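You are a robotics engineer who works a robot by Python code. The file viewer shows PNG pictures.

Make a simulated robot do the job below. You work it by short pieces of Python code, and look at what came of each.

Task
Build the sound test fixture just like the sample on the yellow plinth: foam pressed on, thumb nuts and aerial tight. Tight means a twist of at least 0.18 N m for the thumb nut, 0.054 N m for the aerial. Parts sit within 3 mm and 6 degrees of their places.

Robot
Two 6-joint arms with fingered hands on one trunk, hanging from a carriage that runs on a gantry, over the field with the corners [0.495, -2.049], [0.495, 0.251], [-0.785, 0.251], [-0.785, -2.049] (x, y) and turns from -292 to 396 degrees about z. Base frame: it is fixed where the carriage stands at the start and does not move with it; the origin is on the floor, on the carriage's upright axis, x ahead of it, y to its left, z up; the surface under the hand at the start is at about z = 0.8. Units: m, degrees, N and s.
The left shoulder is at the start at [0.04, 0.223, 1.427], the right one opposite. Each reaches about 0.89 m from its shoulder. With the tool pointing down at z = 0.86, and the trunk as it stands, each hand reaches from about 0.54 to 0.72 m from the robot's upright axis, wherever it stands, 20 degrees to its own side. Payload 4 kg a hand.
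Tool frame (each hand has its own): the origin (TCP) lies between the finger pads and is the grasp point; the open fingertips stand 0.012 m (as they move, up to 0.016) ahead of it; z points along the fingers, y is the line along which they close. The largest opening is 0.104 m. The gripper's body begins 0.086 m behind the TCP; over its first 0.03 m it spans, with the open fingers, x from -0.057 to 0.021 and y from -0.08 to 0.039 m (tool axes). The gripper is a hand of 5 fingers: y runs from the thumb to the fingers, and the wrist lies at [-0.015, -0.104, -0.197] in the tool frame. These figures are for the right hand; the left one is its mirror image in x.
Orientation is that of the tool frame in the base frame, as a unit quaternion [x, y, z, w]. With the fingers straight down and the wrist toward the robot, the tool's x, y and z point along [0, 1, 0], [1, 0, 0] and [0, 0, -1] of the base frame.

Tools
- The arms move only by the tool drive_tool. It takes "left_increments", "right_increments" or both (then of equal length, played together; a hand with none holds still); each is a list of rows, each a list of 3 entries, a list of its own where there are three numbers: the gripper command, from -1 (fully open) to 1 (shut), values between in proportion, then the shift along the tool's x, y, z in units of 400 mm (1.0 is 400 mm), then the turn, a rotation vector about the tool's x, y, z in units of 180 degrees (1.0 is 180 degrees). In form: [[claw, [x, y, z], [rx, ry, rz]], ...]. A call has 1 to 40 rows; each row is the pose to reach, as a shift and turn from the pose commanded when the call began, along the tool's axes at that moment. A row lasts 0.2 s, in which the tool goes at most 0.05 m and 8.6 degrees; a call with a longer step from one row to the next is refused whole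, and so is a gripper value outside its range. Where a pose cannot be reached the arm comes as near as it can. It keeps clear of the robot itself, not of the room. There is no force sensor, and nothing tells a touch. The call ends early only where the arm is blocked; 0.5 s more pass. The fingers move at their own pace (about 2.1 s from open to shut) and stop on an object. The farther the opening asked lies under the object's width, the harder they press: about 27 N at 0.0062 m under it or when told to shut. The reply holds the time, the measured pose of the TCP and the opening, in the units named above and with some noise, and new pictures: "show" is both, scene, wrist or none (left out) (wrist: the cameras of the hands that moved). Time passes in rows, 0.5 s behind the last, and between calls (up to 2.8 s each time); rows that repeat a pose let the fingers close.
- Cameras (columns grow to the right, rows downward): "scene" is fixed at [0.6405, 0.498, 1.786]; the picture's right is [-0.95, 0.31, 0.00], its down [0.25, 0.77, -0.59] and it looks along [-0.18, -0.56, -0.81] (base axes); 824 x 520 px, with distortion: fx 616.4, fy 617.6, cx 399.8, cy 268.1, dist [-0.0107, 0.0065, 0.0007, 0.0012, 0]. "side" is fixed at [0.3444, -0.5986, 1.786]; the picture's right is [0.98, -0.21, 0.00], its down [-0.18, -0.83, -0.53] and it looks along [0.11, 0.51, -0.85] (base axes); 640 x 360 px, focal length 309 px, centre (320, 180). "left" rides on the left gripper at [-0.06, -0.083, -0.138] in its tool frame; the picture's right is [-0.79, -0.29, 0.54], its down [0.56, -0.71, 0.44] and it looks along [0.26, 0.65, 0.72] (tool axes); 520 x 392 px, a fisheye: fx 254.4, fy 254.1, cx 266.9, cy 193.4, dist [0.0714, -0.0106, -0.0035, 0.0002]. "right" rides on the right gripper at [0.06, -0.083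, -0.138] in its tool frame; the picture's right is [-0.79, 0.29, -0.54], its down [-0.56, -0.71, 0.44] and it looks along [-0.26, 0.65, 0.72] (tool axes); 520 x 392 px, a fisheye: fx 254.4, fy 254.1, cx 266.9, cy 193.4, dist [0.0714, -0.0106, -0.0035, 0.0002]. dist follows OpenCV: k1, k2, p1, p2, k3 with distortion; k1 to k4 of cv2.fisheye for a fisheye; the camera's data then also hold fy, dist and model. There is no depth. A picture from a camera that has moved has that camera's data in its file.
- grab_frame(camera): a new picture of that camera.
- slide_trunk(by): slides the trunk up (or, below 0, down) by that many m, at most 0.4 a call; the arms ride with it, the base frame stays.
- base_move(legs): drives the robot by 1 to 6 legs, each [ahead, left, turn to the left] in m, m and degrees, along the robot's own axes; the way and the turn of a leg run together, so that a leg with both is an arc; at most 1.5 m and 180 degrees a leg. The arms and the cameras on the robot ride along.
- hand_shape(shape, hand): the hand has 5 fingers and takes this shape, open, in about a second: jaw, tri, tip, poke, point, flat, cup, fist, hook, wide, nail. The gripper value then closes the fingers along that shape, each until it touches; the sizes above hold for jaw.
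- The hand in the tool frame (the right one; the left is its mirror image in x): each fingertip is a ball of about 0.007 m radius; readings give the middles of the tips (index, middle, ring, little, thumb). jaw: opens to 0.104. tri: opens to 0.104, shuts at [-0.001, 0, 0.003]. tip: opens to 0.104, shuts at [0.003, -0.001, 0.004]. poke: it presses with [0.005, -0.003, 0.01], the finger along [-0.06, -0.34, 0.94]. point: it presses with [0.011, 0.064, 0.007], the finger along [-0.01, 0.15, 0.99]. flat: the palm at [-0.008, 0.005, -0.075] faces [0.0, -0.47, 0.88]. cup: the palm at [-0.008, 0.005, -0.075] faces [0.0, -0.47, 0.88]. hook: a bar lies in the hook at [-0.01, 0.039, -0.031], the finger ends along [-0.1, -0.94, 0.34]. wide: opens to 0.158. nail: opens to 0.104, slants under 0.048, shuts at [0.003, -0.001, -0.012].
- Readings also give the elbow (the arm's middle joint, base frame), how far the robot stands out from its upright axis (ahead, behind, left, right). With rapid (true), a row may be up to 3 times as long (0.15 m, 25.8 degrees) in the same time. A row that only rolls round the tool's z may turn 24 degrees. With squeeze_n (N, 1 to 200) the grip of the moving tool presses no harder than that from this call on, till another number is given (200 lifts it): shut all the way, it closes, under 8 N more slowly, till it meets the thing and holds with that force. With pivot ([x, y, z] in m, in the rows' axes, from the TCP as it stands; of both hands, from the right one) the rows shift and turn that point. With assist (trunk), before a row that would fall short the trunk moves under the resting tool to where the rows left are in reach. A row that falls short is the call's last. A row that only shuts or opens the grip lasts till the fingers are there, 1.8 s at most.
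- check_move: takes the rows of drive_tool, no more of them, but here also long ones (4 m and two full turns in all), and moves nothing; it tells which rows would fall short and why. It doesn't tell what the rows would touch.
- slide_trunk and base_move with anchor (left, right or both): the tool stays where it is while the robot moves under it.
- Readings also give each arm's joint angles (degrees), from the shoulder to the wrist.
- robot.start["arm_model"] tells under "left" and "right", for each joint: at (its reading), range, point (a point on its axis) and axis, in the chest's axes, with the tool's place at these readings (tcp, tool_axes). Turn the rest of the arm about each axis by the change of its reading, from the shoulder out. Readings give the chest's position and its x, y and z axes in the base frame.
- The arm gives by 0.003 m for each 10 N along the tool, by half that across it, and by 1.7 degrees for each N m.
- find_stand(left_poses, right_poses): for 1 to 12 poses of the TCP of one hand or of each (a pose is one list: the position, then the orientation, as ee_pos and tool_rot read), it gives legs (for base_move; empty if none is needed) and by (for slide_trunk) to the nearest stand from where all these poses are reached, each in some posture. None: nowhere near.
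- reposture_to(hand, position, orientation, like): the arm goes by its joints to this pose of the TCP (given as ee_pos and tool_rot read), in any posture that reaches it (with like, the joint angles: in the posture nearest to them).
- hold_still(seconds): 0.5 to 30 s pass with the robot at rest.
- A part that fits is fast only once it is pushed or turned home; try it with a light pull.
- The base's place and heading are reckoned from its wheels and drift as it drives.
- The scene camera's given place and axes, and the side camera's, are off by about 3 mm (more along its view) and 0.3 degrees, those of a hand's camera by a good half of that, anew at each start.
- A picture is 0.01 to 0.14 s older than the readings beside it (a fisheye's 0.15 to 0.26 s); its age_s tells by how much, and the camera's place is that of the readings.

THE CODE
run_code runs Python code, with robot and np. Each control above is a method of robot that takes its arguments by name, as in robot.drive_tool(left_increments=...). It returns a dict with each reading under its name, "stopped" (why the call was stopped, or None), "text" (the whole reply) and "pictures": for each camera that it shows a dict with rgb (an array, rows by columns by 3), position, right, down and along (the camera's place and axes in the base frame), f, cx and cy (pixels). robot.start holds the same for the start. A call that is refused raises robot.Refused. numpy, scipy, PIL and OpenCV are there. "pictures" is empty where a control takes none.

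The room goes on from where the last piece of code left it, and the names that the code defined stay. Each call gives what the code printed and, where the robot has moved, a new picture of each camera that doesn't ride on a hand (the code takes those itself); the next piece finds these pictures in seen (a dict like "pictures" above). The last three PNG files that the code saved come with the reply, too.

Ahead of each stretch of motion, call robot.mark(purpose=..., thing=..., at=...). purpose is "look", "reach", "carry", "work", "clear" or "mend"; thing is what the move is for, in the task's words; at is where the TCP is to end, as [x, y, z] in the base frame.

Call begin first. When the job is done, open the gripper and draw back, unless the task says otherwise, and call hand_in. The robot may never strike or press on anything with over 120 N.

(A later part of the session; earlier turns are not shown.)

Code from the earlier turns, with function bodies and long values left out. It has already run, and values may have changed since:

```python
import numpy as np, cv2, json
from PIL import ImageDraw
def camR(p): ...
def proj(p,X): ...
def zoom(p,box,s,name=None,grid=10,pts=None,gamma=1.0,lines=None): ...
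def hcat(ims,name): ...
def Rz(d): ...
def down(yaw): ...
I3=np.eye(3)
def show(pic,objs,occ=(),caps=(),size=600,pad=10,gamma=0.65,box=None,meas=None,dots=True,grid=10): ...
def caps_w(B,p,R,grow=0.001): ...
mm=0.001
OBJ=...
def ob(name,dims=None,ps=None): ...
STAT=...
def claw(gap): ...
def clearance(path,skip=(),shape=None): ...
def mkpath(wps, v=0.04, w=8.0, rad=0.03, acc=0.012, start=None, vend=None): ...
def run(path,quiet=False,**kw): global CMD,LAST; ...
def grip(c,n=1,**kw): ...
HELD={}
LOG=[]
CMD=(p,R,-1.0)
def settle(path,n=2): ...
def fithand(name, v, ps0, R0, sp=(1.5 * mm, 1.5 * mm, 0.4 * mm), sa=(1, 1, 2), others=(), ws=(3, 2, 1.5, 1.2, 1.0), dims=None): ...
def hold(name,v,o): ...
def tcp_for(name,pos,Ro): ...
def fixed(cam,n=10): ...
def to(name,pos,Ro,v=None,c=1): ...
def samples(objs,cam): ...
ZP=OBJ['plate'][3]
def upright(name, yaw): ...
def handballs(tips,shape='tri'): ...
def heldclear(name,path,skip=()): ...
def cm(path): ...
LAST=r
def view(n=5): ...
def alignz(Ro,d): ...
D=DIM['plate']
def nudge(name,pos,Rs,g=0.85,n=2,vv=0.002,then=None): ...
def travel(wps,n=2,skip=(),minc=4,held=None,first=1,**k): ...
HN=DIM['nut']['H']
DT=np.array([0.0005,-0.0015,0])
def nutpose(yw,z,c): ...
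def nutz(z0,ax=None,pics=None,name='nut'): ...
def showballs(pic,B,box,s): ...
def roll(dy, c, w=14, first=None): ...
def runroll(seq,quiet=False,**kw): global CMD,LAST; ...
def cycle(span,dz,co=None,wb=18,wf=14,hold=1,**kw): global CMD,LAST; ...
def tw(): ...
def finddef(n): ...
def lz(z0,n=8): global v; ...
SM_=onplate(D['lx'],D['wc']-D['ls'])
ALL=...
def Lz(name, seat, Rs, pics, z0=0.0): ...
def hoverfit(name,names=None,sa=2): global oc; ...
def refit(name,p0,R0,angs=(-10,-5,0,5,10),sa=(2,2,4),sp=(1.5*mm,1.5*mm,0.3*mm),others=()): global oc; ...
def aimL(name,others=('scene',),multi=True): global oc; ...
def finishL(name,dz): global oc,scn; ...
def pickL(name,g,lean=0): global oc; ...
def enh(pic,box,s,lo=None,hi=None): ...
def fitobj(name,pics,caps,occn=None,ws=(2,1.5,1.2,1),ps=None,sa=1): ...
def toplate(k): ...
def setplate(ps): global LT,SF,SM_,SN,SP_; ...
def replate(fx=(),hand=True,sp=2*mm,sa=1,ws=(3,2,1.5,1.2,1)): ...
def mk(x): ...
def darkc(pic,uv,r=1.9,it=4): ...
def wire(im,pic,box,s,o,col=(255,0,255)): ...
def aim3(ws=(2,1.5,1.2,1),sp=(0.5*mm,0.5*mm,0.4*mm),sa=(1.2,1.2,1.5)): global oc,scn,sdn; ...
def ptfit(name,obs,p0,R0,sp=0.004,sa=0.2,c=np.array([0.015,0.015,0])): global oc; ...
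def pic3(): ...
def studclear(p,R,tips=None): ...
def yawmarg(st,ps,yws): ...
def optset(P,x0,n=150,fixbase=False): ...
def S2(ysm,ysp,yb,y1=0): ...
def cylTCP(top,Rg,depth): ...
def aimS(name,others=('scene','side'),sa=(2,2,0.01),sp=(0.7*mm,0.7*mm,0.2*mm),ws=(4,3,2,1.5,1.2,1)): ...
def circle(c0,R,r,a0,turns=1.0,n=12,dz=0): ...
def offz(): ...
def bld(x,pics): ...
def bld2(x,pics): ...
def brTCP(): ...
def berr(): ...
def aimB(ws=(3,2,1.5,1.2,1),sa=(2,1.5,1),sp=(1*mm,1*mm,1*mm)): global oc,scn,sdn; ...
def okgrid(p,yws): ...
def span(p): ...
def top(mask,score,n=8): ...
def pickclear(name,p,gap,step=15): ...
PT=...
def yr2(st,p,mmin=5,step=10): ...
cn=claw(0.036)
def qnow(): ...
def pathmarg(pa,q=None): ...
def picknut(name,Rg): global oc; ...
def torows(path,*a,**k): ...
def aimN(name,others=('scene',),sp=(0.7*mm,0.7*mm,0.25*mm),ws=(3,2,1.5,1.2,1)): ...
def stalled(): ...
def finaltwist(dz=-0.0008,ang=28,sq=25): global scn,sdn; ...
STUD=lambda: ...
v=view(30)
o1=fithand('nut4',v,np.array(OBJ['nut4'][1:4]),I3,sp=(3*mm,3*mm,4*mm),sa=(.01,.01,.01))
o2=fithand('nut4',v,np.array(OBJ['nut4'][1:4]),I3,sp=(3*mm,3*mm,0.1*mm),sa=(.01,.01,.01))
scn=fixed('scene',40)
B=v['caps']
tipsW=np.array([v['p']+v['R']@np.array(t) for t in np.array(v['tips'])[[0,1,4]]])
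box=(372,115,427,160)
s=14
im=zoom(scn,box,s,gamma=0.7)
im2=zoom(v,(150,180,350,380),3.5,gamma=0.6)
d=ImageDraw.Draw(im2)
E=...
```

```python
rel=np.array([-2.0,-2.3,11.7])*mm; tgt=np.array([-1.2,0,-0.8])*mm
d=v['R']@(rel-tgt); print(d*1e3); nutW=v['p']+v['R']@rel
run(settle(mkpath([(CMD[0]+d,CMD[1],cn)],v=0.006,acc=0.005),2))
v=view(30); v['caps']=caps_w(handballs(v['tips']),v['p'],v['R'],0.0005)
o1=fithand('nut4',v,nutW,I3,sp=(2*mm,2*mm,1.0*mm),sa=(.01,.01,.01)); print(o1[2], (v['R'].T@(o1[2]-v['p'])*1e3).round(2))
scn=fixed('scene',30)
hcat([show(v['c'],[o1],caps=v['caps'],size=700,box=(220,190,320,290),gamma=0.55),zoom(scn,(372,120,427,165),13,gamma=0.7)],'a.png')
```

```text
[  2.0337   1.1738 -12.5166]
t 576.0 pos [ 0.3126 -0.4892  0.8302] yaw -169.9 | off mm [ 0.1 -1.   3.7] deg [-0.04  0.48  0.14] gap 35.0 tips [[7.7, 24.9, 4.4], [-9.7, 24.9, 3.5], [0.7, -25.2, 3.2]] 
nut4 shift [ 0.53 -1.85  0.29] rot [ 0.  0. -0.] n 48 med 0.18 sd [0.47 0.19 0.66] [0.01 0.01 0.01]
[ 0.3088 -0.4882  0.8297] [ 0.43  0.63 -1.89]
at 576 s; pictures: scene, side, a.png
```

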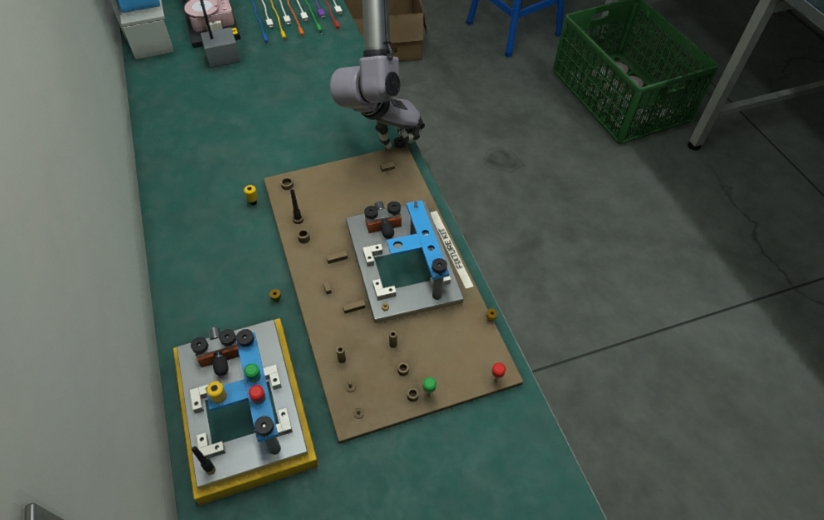

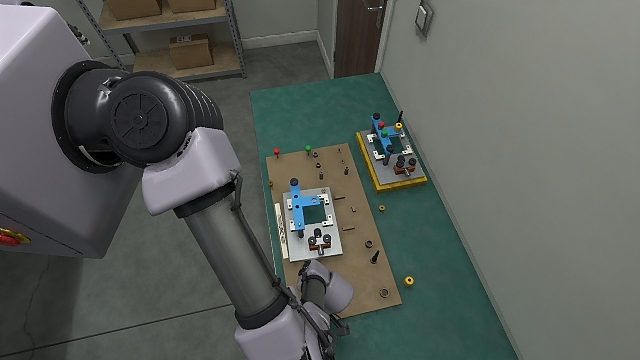

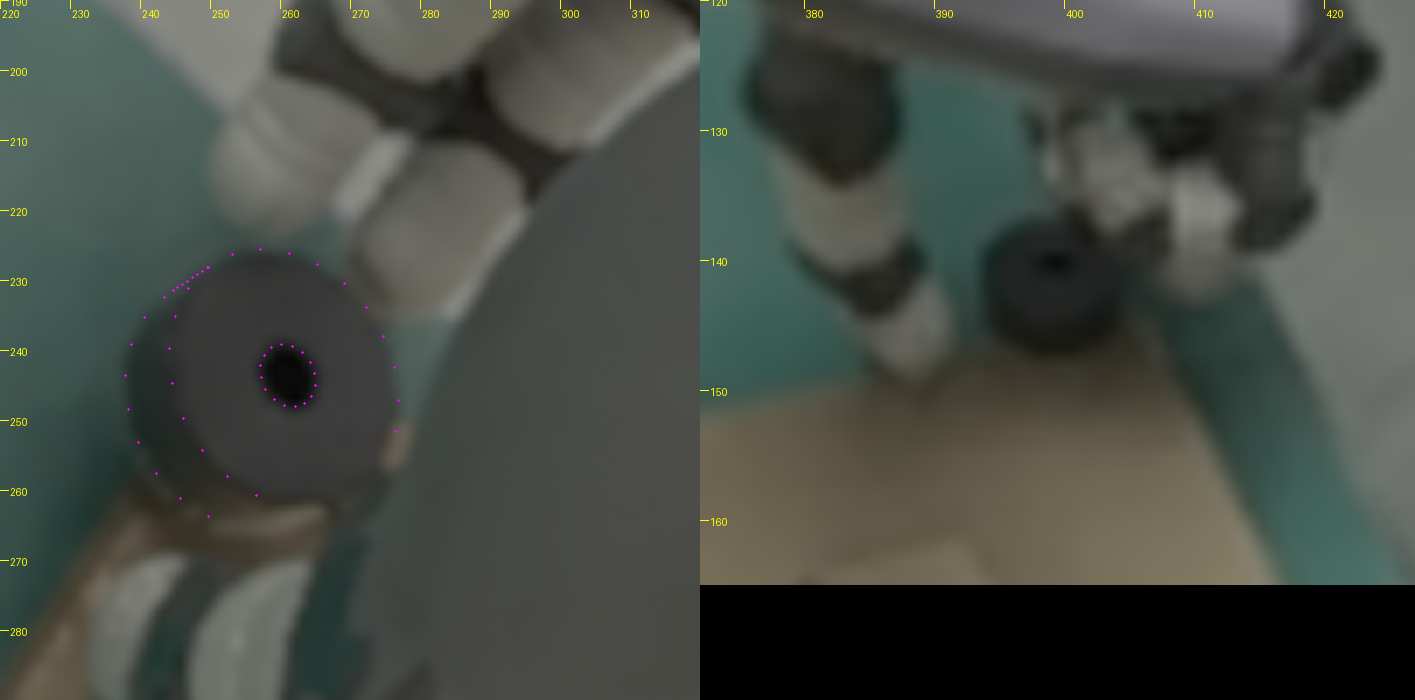

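```python
nutW=o1[2].copy()
grip(1,n=3,squeeze_n=10)
v=view(30); v['caps']=caps_w(handballs(v['tips']),v['p'],v['R'],0.0005)
oc=fithand('nut4',v,nutW-[0,0,0.0005],I3,sp=(1.5*mm,1.5*mm,0.5*mm),sa=(1,1,.01)); hold('nut4',v,oc)
HELD['nut4']=(HELD['nut4'][0],alignz(HELD['nut4'][1],np.array([0.003,0.005,-1.])/np.linalg.norm([0.003,0.005,1])))
show(v['c'],[oc],caps=v['caps'],size=600,pad=15,gamma=0.5).save('a.png')
scn=fixed('scene',30); sdn=fixed('side',30); setplate(replate((scn,sdn),hand=False,ws=(4,3,2,1.5,1.2,1))); print(OBJ['plate'],SM_)
stud=SM_+[0,0,D['lh']]; Y0=186; Rs=upright('nut4',Y0); OFFP=np.array([1.0,-0.5,-1.8])*mm; OFFR=I3; CUR='nut4'
hv=to('nut4',stud+[0,0,HN+0.004],Rs)
for via in [(0.325,-0.42,0.885),(0.33,-0.40,0.90),(0.335,-0.36,0.93)]:
    wps=[(CMD[0]+[0,0.002,0.025],CMD[1],1),(np.array(via),down(192),1),(hv[0]+[-0.005,-0.03,0.018],hv[1],1),(hv[0]+[0,0,0.012],hv[1],1),hv+(0.008,)]
    pa=mkpath(wps,rad=0.03,w=8.3); print(len(pa),pathmarg(pa),cm(pa)[:60],clearance(pa[2:]),heldclear('nut4',pa[2:]))
```

```text
t 577.9 pos [ 0.3127 -0.4893  0.8303] yaw -169.9 | off mm [ 0.2 -1.1  3.8] deg [-0.04  0.48  0.14] gap 18.3 tips [[6.9, 17.3, 3.6], [-9.5, 16.9, 4.1], [-0.1, -15.9, 3.3]] 
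nut4 shift [ 0.72  1.11 -0.04] rot [ 0.59 -0.59  0.  ] n 39 med 0.20 sd [0.32 0.14 0.45] [0.84 0.82 0.01]
 in hand [-0.62 -0.15 -1.3 ] axis [ 0.0081  0.0178 -0.9998]
plate moved [-0.02  0.03] yaw -0.02 sd [0.04 0.05] 0.027 n 1530 med 0.20
['plate', np.float64(0.4068352777749109), np.float64(-0.17858149020590908), np.float64(0.830691734681855), np.float64(-3.615970030001422)] [ 0.3653 -0.2207  0.8307]
13 (10.1, 5.1, array([ -27.6812,   34.5556,  111.875 ,   67.0041,  -89.5504, -104.349 ])) every row is in reach {'plate': np.float64(10.3), 'bridge': np.float64(14.2), 'sp1': np.float64(23.1)} {'plate': 10.7, 'bridge': 17.8, 'sp1': 25.8}
13 (9.9, 5.2, array([ -27.6812,   34.5556,  111.875 ,   67.0041,  -89.5504, -104.349 ])) every row is in reach {'plate': np.float64(10.3), 'bridge': np.float64(14.2), 'sp1': np.float64(23.1)} {'plate': 10.7, 'bridge': 17.8, 'sp1': 25.8}
13 (9.6, 5.6, array([ -27.6812,   34.5556,  111.875 ,   67.0041,  -89.5504, -104.349 ])) every row is in reach {'plate': np.float64(10.3), 'bridge': np.float64(14.2), 'sp1': np.float64(23.1)} {'plate': 10.7, 'bridge': 17.8, 'sp1': 25.8}
at 578 s; pictures: scene, side, a.png
```

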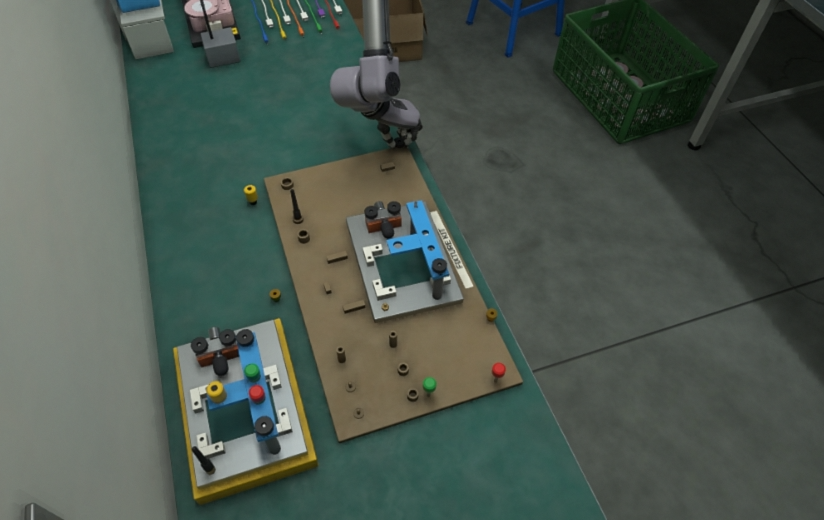

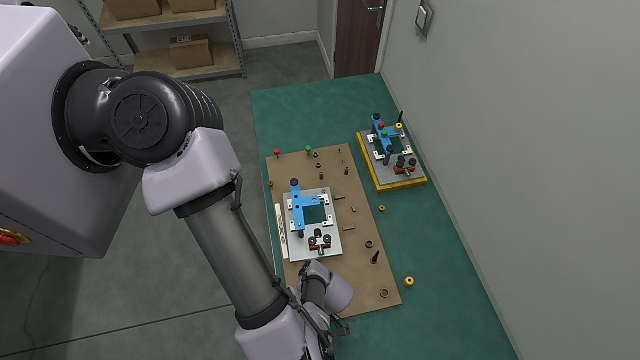

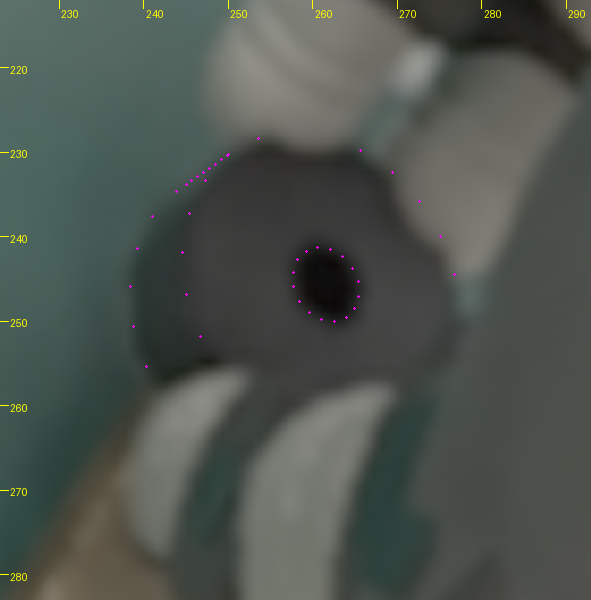

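```python
wps=[(CMD[0]+[0,0.002,0.025],CMD[1],1),(np.array((0.33,-0.40,0.90)),down(192),1),(hv[0]+[-0.005,-0.03,0.018],hv[1],1),(hv[0]+[0,0,0.012],hv[1],1),hv+(0.008,)]
robot.mark(purpose='carry',thing='thumb nut',at=tcp_for('nut4',stud+[0,0,0.0045],Rs)[0].tolist())
travel(wps,rad=0.03,w=8.3,held='nut4',first=2,minc=5)
aimN('nut4'); print(HN)
```

```text
rows 15 every row is in reach hand {'plate': 10.3, 'bridge': 14.2, 'sp1': 23.1} held {'plate': 10.7, 'bridge': 17.8, 'sp1': 25.8} arm 129 step 5.0 q [-28.0, 35.0, 112.0, 67.0, -90.0, -104.0]
t 581.1 pos [ 0.3705 -0.2237  0.9398] yaw -173.9 | off mm [ 2.7 -1.5  1.1] deg [-0.15  0.2   0.08] gap 18.2 tips [[6.9, 17.3, 3.6], [-9.5, 16.9, 4.1], [-0.1, -15.9, 3.3]] 
relocal tcp shift [0.72 0.47 0.77] [ 0.07 -0.04  0.04] n 670 med 0.29
true [ 0.3663 -0.2223  0.9396] yaw -173.93 OFF [-0.1  0.5 -0.9] [-0.01 -0.17 -0.07]
nut4 shift [-0.16  0.22 -0.5 ] rot [ 0.72 -0.38 -0.  ] n 70 med 0.24 sd [0.14 0.08 0.17] [0.78 0.84 0.01]
 in hand [-0.86 -0.02 -0.8 ] axis [ 0.0148  0.013  -0.9998]
 part - seat mm [ 0.98 -0.75  2.58] rot [ 0.73 -0.21  0.07]
0.0143
at 581 s; pictures: scene, side, a.png
```

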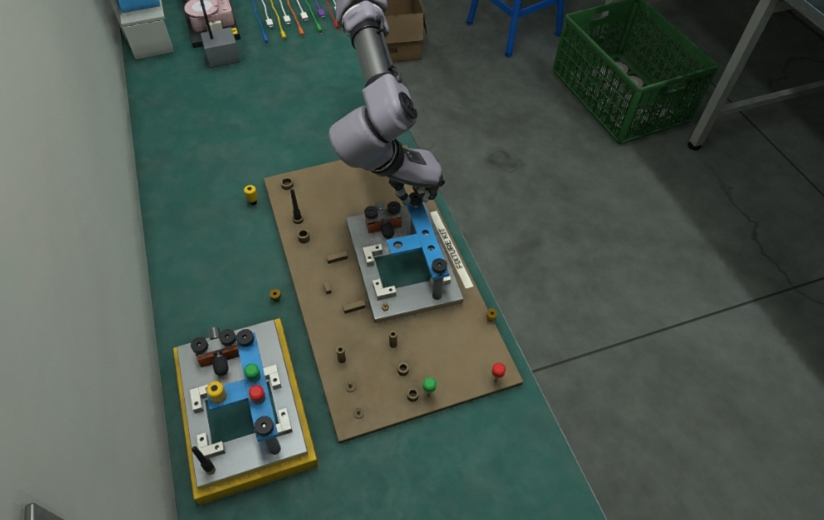

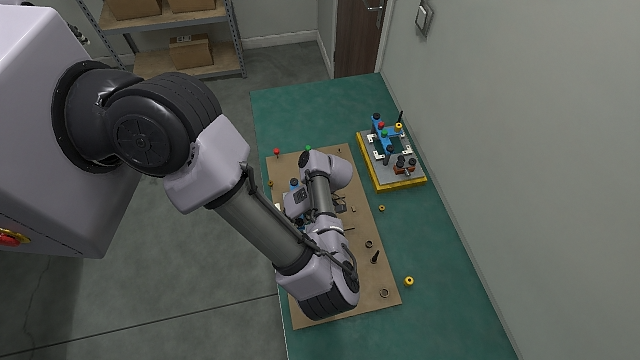

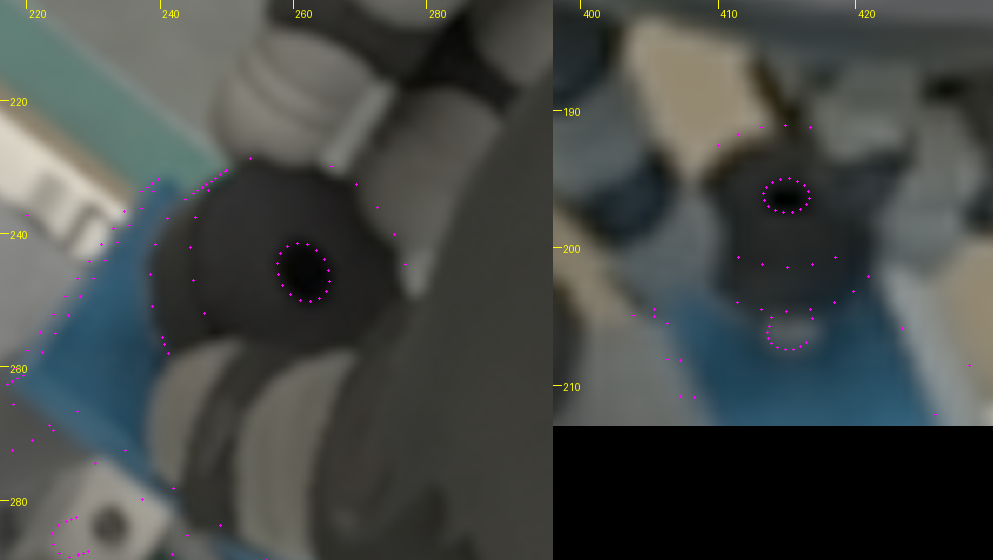

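```python
HELD['nut4']=(HELD['nut4'][0],alignz(HELD['nut4'][1],np.array([0.004,0.006,-1.])/np.linalg.norm([0.004,0.006,1]))); Rs=upright('nut4',Y0)
nudge('nut4',stud+[0,0,HN+0.002],Rs,g=0.75,n=2); aimN('nut4')
```

```text
t 581.8 pos [ 0.3687 -0.2226  0.9384] yaw -173.8 | off mm [ 1.7 -1.   0.3] deg [-0.16  0.4   0.23] gap 18.2 tips [[6.9, 17.3, 3.6], [-9.5, 16.9, 4.1], [-0.1, -15.9, 3.3]] 
relocal tcp shift [ 0.93 -1.08 -1.66] [ 0.04 -0.09  0.1 ] n 666 med 0.30
true [ 0.3664 -0.2213  0.9386] yaw -173.88 OFF [-0.9  0.  -0.5] [-0.05 -0.2  -0.19]
nut4 shift [-0.26  0.05 -0.44] rot [ 0.44 -0.63 -0.  ] n 67 med 0.16 sd [0.14 0.08 0.16] [0.78 0.85 0.01]
 in hand [-0.94  0.23 -0.36] axis [ 0.0105  0.0178 -0.9998]
 part - seat mm [0.76 0.28 1.19] rot [ 0.48 -0.61  0.12]
at 582 s; pictures: scene, side, a.png
```

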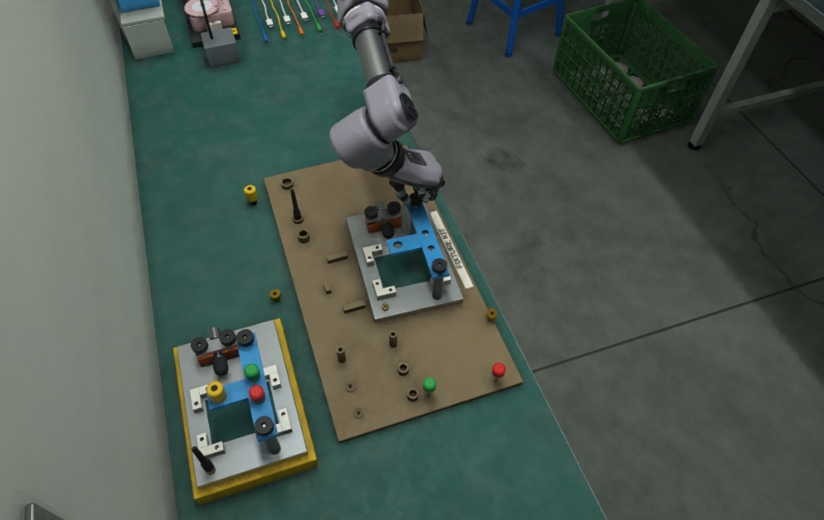

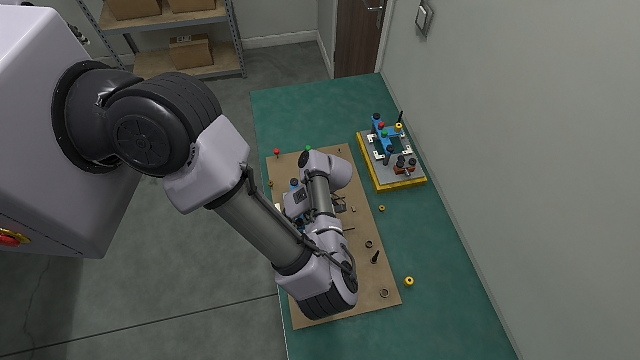

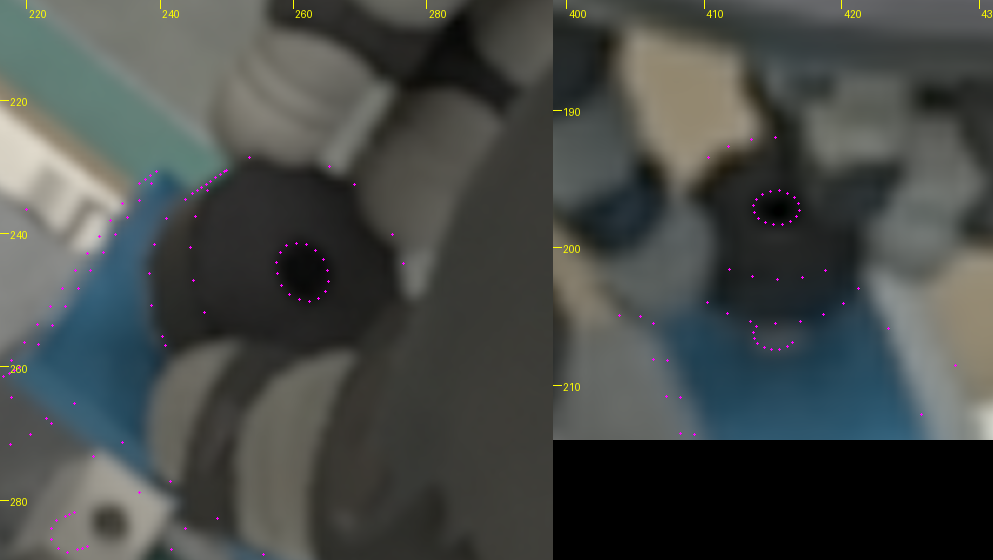

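```python
p1=CMD[0]+[-0.00055,-0.0002,-0.0003]
run(settle(mkpath([(p1,CMD[1],1),(p1+[0,0,-0.0048],CMD[1],1)],v=0.002,rad=0.0003),2)); aimN('nut4',sp=(0.7*mm,0.7*mm,0.5*mm)); print(offz())
AX=stud.copy(); NOFF=np.array([-0.0012,0.0002,0])
pa=[nutpose(y,ZP+0.096,claw(0.034)) for y in range(186,30,-8)]; print(cm(pa)[:90],pathmarg(pa)[:2],clearance([(p-OFFP-R@DT,R,c) for p,R,c in pa],('plate',)))
for y in (190,150,110,70,50,40): print(y,pathmarg([nutpose(k,ZP+0.096,1) for k in range(190,y-1,-10)]))
```

```text
t 582.9 pos [ 0.3681 -0.2221  0.935 ] yaw -173.8 | off mm [ 1.6 -0.3  2. ] deg [-0.16  0.4   0.23] gap 17.9 tips [[6.9, 17.3, 3.6], [-9.5, 16.9, 4.1], [-0.1, -15.9, 3.3]] 
relocal tcp shift [ 1.33 -0.74 -0.19] [ 0.11 -0.09  0.04] n 670 med 0.27
true [ 0.3653 -0.2212  0.9355] yaw -173.87 OFF [-0.4 -0.3 -2.5] [-0.06 -0.14 -0.2 ]
nut4 shift [-0.06  0.06 -0.51] rot [ 0.49 -0.49  0.  ] n 65 med 0.16 sd [0.16 0.08 0.19] [0.78 0.84 0.01]
 in hand [-1.01  0.28  0.15] axis [ 0.0181  0.0273 -0.9995]
 part - seat mm [-0.34  0.5  -2.45] rot [ 0.98 -1.16  0.13]
1.9706715503875483
every row is in reach (10.1, 12.0) {'bridge': np.float64(2.0), 'sp1': np.float64(16.5), 'nut2': np.float64(39.0)}
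190 (21.7, 4.7, array([ -25.526 ,   30.5251,  108.9205,   62.5373,  -93.3194, -109.5582]))
150 (21.7, 9.2, array([-39.4093,  39.6632, 113.7842,  70.4931, -57.1792, -79.4353]))
110 (16.6, 11.9, array([-49.4423,  31.6085, 117.7426,  46.1182, -32.9446, -38.4277]))
70 (15.2, 14.7, array([-50.3445,  11.7879, 114.6111,  -2.3398, -27.6088,  15.8478]))
50 (15.2, 15.0, array([-48.7687,   4.1865, 111.5557, -25.4756, -31.4777,  44.695 ]))
40 (12.0, 15.0, array([-47.5157,   0.9574, 110.4504, -33.6861, -35.6551,  56.4176]))
at 583 s; pictures: scene, side, a.png
```

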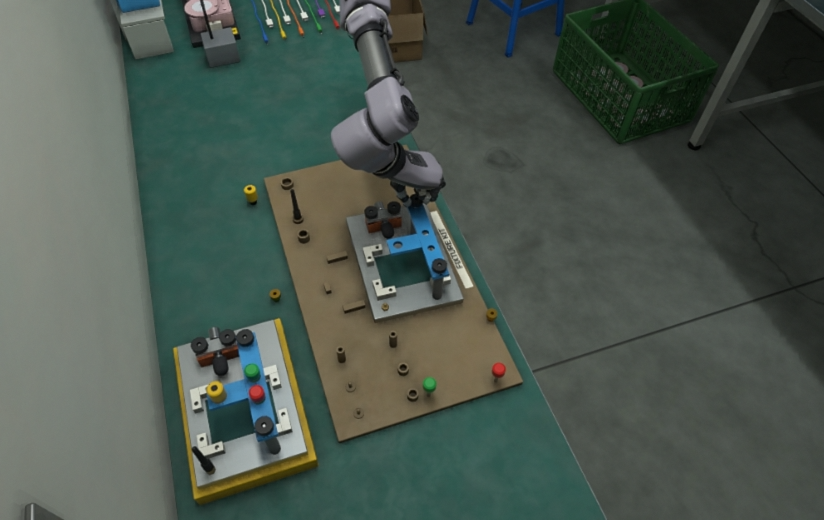

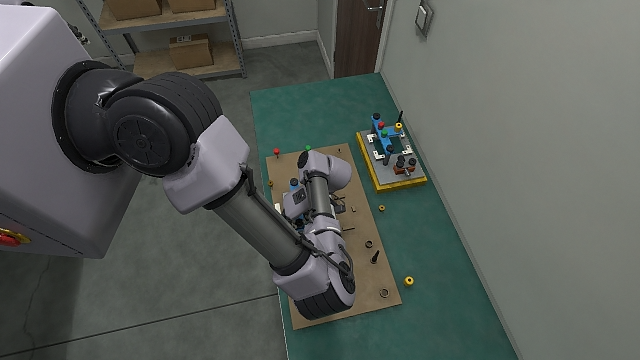

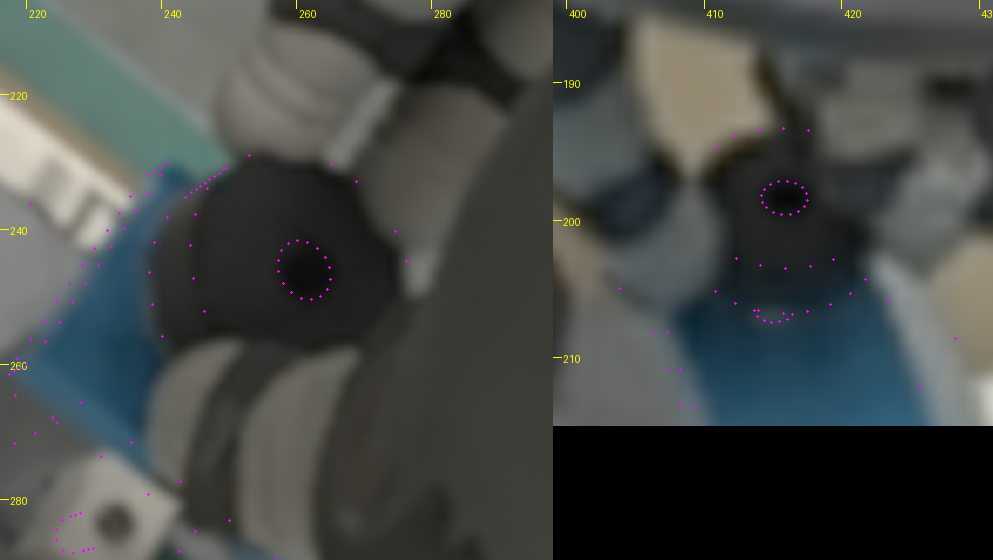

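```python
robot.mark(purpose='work',thing='thumb nut',at=[AX[0],AX[1],ZP+0.096])
OFFP=np.array([-0.1,-0.3,-2.5])*mm; OFFR=I3; NOFF=np.array([-0.0010,0.0004,0]); LMp=ALL; STUD=lambda:SM_
w=nutpose(187,0.9301,1); print(((w[0]-CMD[0])*1e3).round(1))
run(mkpath([w],v=0.002),quiet=True)
runroll(roll(-136,1,w=12)+[(-136,1)]*2); ZN=lz(ZP+0.1006); scn=fixed('scene',25); nutz(ZN,pics=[scn]); print(offz())
zoom(v,(228,200,298,290),6,gamma=0.55).save('a.png')
```

```text
[ 0.8 -0.4 -5.4]
t 587.0 pos [ 0.3641 -0.2234  0.9315] yaw 51.1 | off mm [ 1.3 -1.9  3.9] deg [-0.03  0.25  0.1 ] gap 17.9 tips [[6.8, 17.4, 5.0], [-9.5, 16.9, 4.1], [-0.4, -17.2, 3.0]] 
   yaw lag 0.02 axis in hand [-0.8 -0.4  0.2] tw -1.0 nut top over plate 101.80 sd 0.25 xy [-0.02  0.06] n 37 med 0.20
nut top over plate 101.07 sd 0.70 xy [ 0.11 -0.04] n 16 med 0.16
3.8999999999999035
at 587 s; pictures: scene, side, a.png
```

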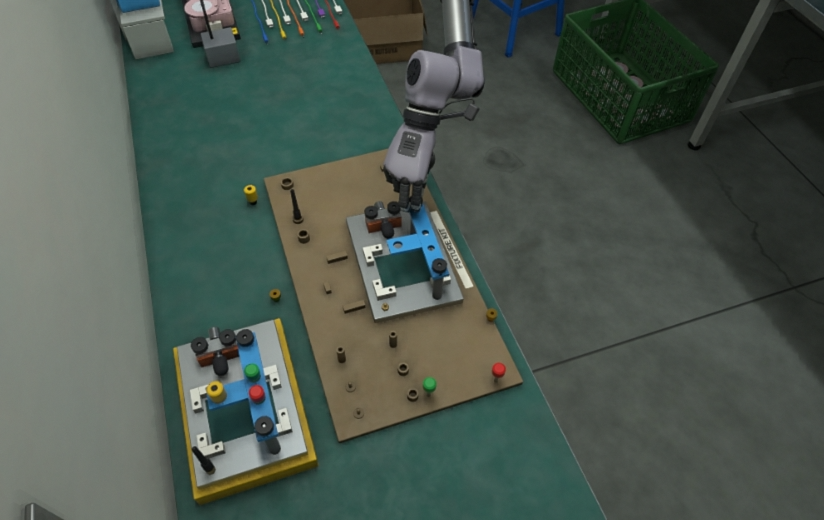

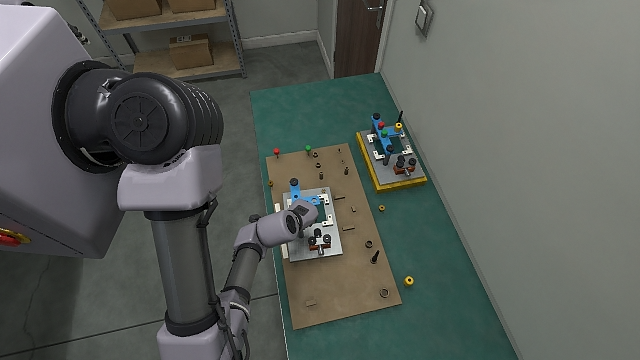

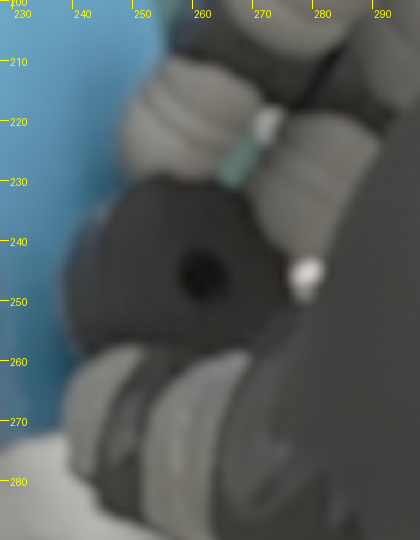

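```python
CO=claw(0.034); NOFF=np.array([-0.0012,0.0002,0]); ZS=[ZN]
for i in range(4):
    cycle(138,0.0 if i==0 else 0.00036,wb=19,wf=14,hold=1,squeeze_n=12); ZN=lz(ZN-0.00038); ZS.append(ZN)
    if stalled(): print('STALL'); break
print(((np.array(ZS)-ZP)*1e3).round(2))
```

```text
t 594.2 pos [ 0.3643 -0.2227  0.9294] yaw 51.1 | off mm [ 1.5 -1.2  1.8] deg [0.15 0.43 0.1 ] gap 16.2 tips [[6.7, 16.5, 4.9], [-10.0, 16.0, 4.1], [-0.4, -17.2, 3.0]] 
   yaw lag 0.08 axis in hand [-0.5 -0.6 -2.2] tw -1.2 nut top over plate 101.21 sd 0.28 xy [-0.01  0.03] n 36 med 0.50
t 601.2 pos [ 0.3651 -0.2223  0.9299] yaw 51.2 | off mm [ 2.3 -0.8  2.7] deg [0.01 0.36 0.21] gap 16.8 tips [[6.7, 16.5, 4.9], [-9.6, 17.1, 3.1], [-1.6, -16.2, 2.9]] 
   yaw lag 1.65 axis in hand [-0.7  0.  -1.8] tw 0.2 nut top over plate 100.84 sd 0.29 xy [-0.03  0.06] n 36 med 0.55
t 608.6 pos [ 0.3654 -0.2209  0.9296] yaw 51.1 | off mm [2.6 0.6 2.7] deg [0.33 0.25 0.1 ] gap 16.6 tips [[7.7, 17.5, 3.8], [-9.9, 14.2, 4.8], [-0.8, -17.9, 3.5]] 
   yaw lag 1.50 axis in hand [-0.7 -0.9 -2.6] tw -0.3 nut top over plate 100.52 sd 0.25 xy [-0.02  0.04] n 37 med 0.29
t 615.6 pos [ 0.3645 -0.2221  0.9269] yaw 51.3 | off mm [ 1.7 -0.6  0.4] deg [0.15 0.43 0.32] gap 16.2 tips [[6.9, 16.6, 4.6], [-10.4, 15.9, 4.0], [-1.2, -18.0, 3.8]] 
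   yaw lag 1.88 axis in hand [-1.5 -0.7 -2.5] tw -0.5 nut top over plate 99.79 sd 0.27 xy [-0.05  0.09] n 35 med 0.42
[101.8  101.21 100.84 100.52  99.79]
at 616 s; pictures: scene, side
```

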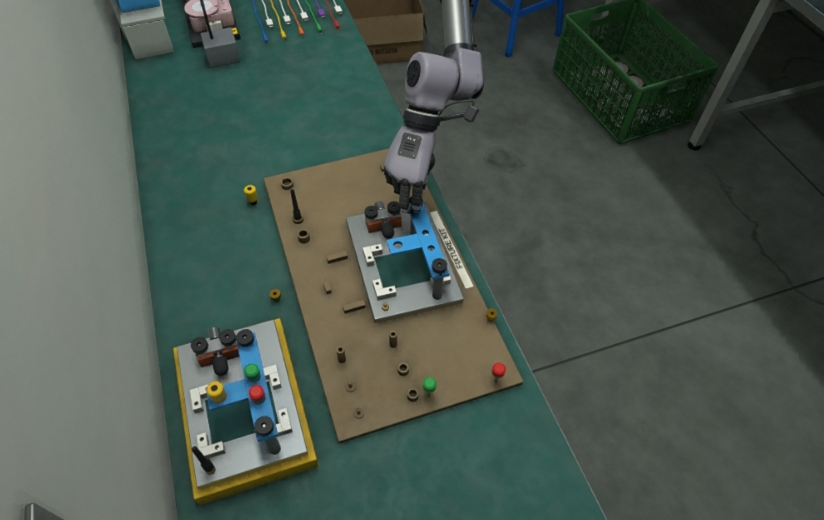

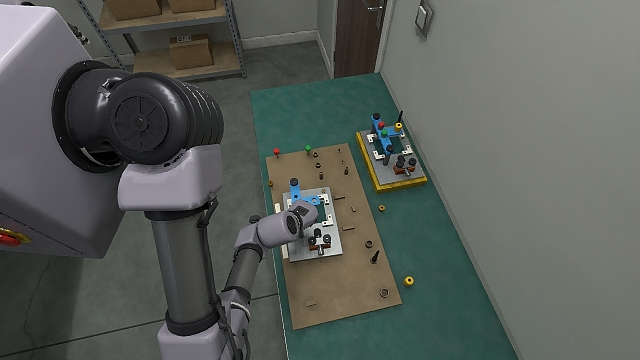

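```python
for i in range(4):
    cycle(138,0.0 if i<2 else 0.0003,wb=19,wf=14,hold=1); ZN=lz(ZN-0.00038); ZS.append(ZN)
    if stalled(): print('STALL'); break
    if ZN-ZP<0.0982: break
print(((np.array(ZS)-ZP)*1e3).round(2)); scn=fixed('scene',25); nutz(ZN,pics=[scn]); print(finddef('tw'))
zoom(v,(228,200,298,290),6,gamma=0.55).save('a.png')
```

```text
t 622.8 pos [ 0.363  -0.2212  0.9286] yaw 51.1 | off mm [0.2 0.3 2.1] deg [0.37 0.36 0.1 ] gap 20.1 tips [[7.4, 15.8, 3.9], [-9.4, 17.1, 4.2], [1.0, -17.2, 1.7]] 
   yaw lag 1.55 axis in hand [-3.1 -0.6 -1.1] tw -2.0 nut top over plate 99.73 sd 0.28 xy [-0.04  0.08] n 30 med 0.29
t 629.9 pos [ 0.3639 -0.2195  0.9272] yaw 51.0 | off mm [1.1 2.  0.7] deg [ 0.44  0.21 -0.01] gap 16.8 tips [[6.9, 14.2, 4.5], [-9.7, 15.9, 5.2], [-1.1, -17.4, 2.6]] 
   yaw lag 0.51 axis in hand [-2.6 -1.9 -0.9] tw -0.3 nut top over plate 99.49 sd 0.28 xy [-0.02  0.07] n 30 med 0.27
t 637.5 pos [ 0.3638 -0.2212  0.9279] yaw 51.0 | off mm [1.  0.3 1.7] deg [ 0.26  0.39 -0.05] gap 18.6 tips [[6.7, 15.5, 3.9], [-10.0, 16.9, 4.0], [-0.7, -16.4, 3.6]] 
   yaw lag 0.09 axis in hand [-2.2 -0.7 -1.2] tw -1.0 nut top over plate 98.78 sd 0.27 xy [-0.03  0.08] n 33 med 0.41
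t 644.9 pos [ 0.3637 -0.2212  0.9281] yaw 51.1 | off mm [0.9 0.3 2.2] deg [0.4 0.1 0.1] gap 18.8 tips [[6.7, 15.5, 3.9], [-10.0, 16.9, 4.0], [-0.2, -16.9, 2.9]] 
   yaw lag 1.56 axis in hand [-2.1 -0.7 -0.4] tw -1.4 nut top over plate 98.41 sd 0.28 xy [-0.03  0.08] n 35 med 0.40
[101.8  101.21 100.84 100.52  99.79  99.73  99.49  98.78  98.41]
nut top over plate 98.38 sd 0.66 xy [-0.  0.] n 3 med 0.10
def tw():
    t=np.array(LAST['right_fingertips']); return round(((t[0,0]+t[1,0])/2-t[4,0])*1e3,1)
at 645 s; pictures: scene, side, a.png
```

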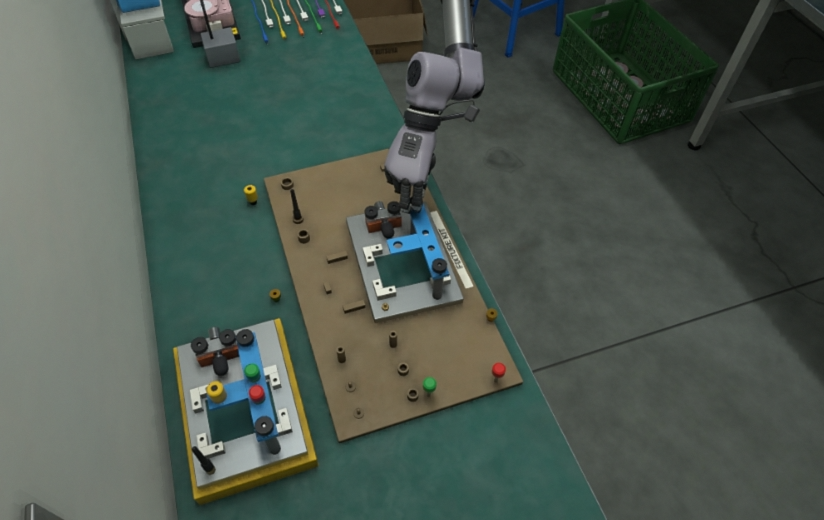

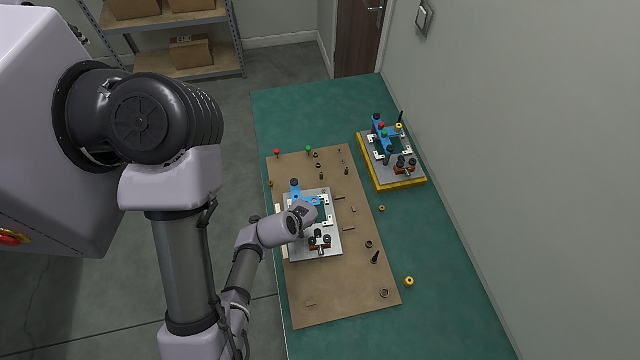

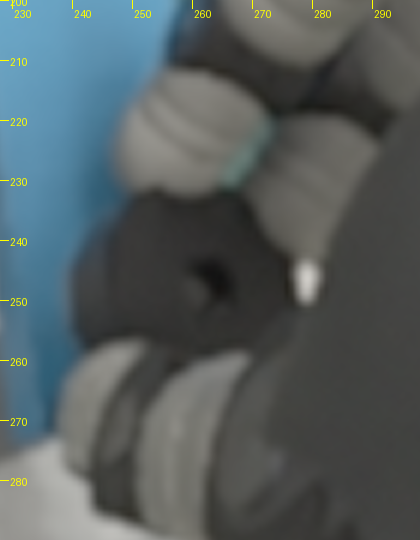

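```python
for i in range(2):
    cycle(138,0.0004,wb=19,wf=14,hold=1); ZN=lz(ZN-0.00038); ZS.append(ZN)
    if stalled(): print('STALL'); break
print(((np.array(ZS)-ZP)*1e3).round(2)); scn=fixed('scene',25); sdn=fixed('side',25); ps=replate((scn,sdn),hand=False,ws=(4,3,2,1.5,1.2,1))
zoom(v,(228,200,298,290),6,gamma=0.55).save('a.png')
```

```text
t 652.3 pos [ 0.3639 -0.2215  0.9274] yaw 51.1 | off mm [1.1 0.  1.9] deg [0.29 0.14 0.1 ] gap 18.9 tips [[6.7, 15.5, 3.9], [-10.0, 16.9, 4.0], [-0.6, -17.2, 1.8]] 
   yaw lag 0.78 axis in hand [-1.9 -0.5 -0.7] tw -1.0 nut top over plate 97.75 sd 0.26 xy [ 0.02 -0.06] n 36 med 0.34
t 659.7 pos [ 0.3653 -0.221   0.9271] yaw 51.1 | off mm [2.5 0.5 2. ] deg [0.01 0.36 0.1 ] gap 18.2 tips [[6.7, 15.5, 3.9], [-9.8, 15.4, 4.0], [-0.5, -17.0, 2.3]] 
   yaw lag 1.46 axis in hand [-2.1 -1.2 -0.5] tw -1.0 nut top over plate 97.78 sd 0.27 xy [-0.03  0.08] n 34 med 0.24
[101.8  101.21 100.84 100.52  99.79  99.73  99.49  98.78  98.41  97.75  97.78]
plate moved [-0.11 -0.06] yaw 0.01 sd [0.04 0.05] 0.029 n 1229 med 0.20
at 660 s; pictures: scene, side, a.png
```

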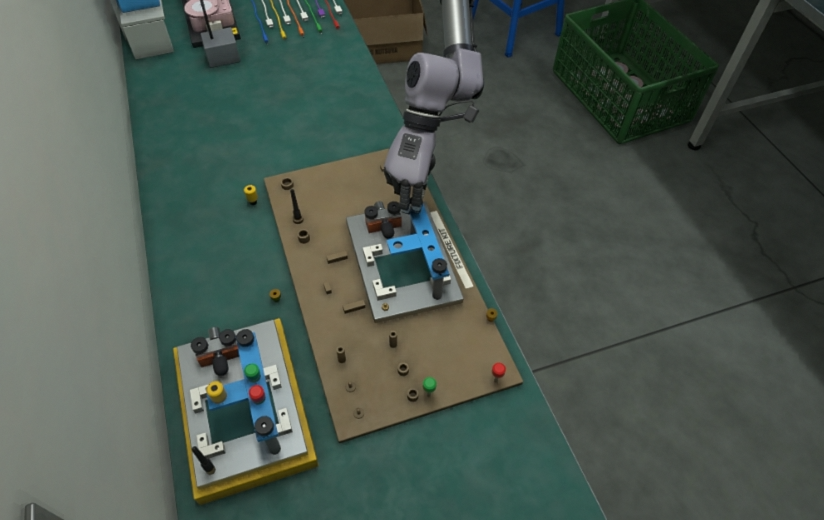

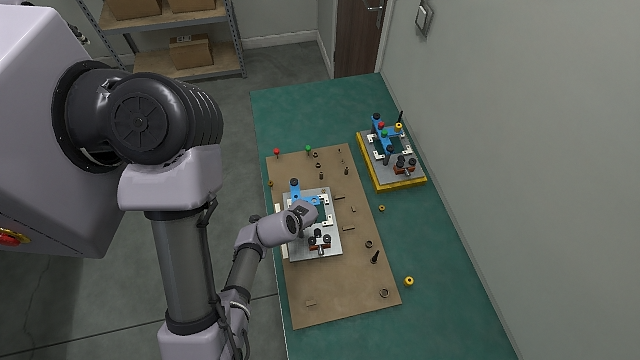

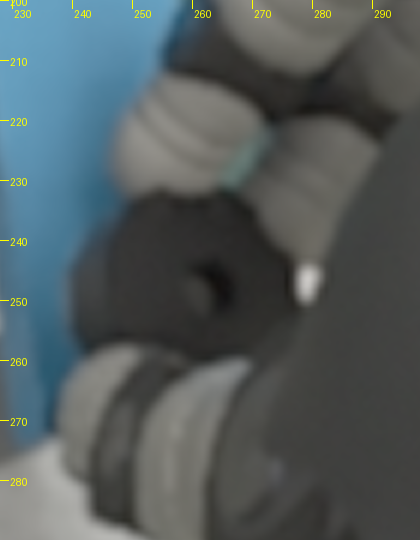

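```python
def regrip(span,dz=0.0,wb=19,**kw):
    global CMD,LAST
    pv=NOFF-DT; p0,R0,_=CMD; sh=[0,0,float(dz/0.4)]
    rows=[[float(CO),[0,0,0],[0,0,0]]]+[[float(CO),sh,[0,0,float(-y/180)]] for y,c in roll(span,CO,w=wb)]+[[1.0,sh,[0,0,float(-span/180)]]]
    r=robot.drive_tool(right_increments=rows,pivot=pv.tolist(),**kw); LAST=r
    R1=R0@Rz(-span); CMD=(p0+R0@np.array([0,0,dz])+R0@pv-R1@pv,R1,1); LOG.append((CMD,r))
    if r['stopped']: print(r['text'][:300]); raise RuntimeError('stopped')
def segstroke(span=138,nseg=4,dz=0.0003):
    global ZN
    regrip(span,dz); ZN=lz(ZN)
    for k in range(nseg):
        runroll(roll(-span/nseg,1,w=12)); ZN=lz(ZN-0.0001)
        if stalled(): print('STALL'); return True
    return False
segstroke(); zoom(v,(228,200,298,290),6,gamma=0.55).save('a.png')
```

```text
yaw lag -0.08 axis in hand [-1.4 -2.1 -1. ] tw -2.4 nut top over plate 96.58 sd 0.26 xy [0.03 0.04] n 37 med 0.47
t 665.9 pos [ 0.3654 -0.2239  0.9272] yaw 154.6 | off mm [-0.6 -0.3  2.4] deg [-0.15  0.45  0.08] gap 18.7 tips [[6.8, 14.0, 4.2], [-10.6, 16.1, 3.3], [-0.9, -18.6, 1.9]] 
   yaw lag 0.15 axis in hand [-2.  -1.2 -0. ] tw -1.0 nut top over plate 96.75 sd 0.27 xy [-0.04 -0.02] n 27 med 0.27
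t 667.1 pos [ 0.3641 -0.2229  0.9266] yaw 119.8 | off mm [-0.5  0.7  1.8] deg [-0.07  0.69 -0.2 ] gap 18.1 tips [[6.8, 14.0, 4.2], [-10.6, 16.1, 4.5], [-1.6, -17.5, 2.7]] 
   yaw lag 1.44 axis in hand [-2.1 -1.9 -0.7] tw -0.3 nut top over plate 97.02 sd 0.27 xy [-0.01  0.01] n 29 med 0.31
t 668.3 pos [ 0.3637 -0.2236  0.9273] yaw 85.8 | off mm [ 0.3 -0.7  2.5] deg [0.25 0.45 0.26] gap 18.9 tips [[6.8, 14.0, 4.2], [-9.6, 16.6, 3.7], [-2.2, -17.3, 1.9]] 
   yaw lag 0.60 axis in hand [-3.5 -1.1 -1. ] tw 0.8 nut top over plate 96.68 sd 0.28 xy [ 0.04 -0.04] n 30 med 0.27
t 669.5 pos [ 0.3604 -0.2169  0.9269] yaw 51.4 | off mm [-2.4  4.6  2.1] deg [0.58 0.28 0.36] gap 17.0 tips [[5.0, 9.9, 3.0], [-9.6, 16.6, 3.7], [2.9, -14.7, 1.8]] 
   yaw lag 0.69 axis in hand [-8.3 -1.4 -0.2] tw -5.2 nut top over plate 96.89 sd 0.93 xy [ 0. -0.] n 4 med 0.84
STALL
at 669 s; pictures: scene, side, a.png
```

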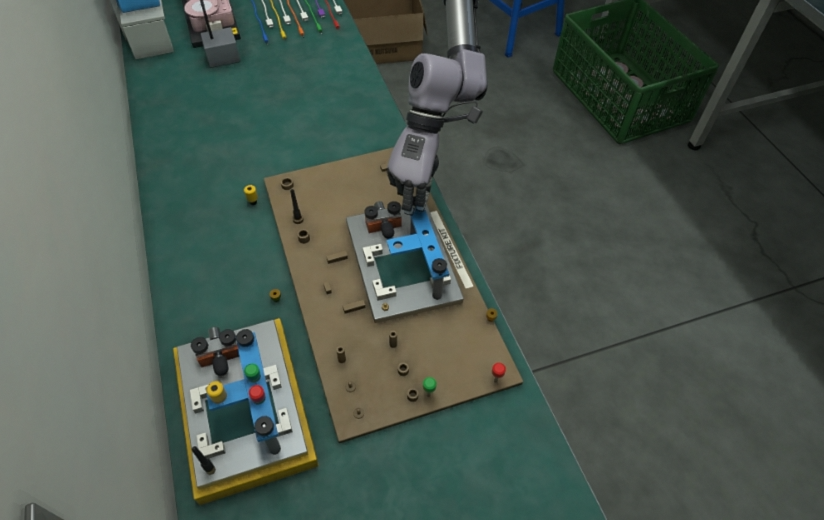

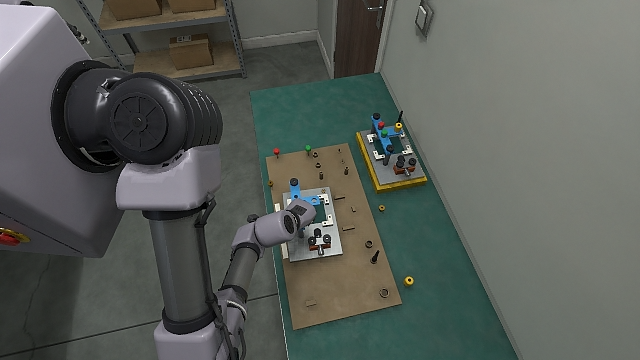

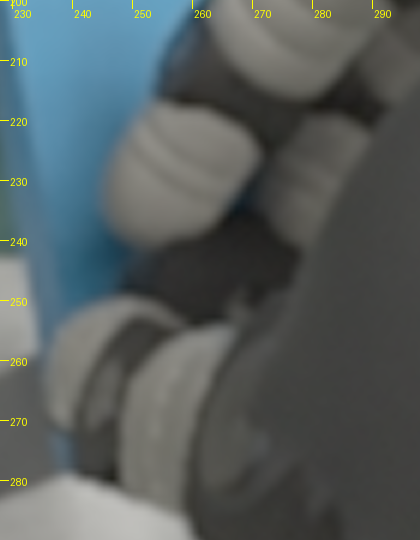

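```python
runroll([(0,CO)]+roll(40,CO,w=12)+[(40,CO)])
scn=fixed('scene',25); sdn=fixed('side',25); v=view(10); v['caps']=caps_w(handballs(v['tips']),v['p'],v['R'],0.001); setplate(replate((scn,sdn),hand=False,ws=(4,3,2,1.5,1.2,1))); print(((SM_[:2]-AX[:2])*1e3).round(1)); AX[:2]=SM_[:2]
ZN=lz(ZP+0.097); zoom(v,(228,200,298,290),6,gamma=0.55).save('a.png')
```

```text
t 672.6 pos [ 0.3626 -0.2251  0.9253] yaw 91.1 | off mm [-1.  -2.1  0.5] deg [0.11 0.12 0.15] gap 34.3 tips [[7.8, 24.1, 4.0], [-9.9, 25.5, 4.6], [-0.5, -24.5, 3.1]] 
plate moved [-0.14 -0.14] yaw -0.00 sd [0.04 0.06] 0.031 n 978 med 0.20
[-0.1 -0.1]
   yaw lag -0.49 axis in hand [-2.6  0.3 -2.4] tw -0.6 nut top over plate 96.98 sd 0.25 xy [ 0.06 -0.03] n 44 med 0.27
at 673 s; pictures: scene, side, a.png
```

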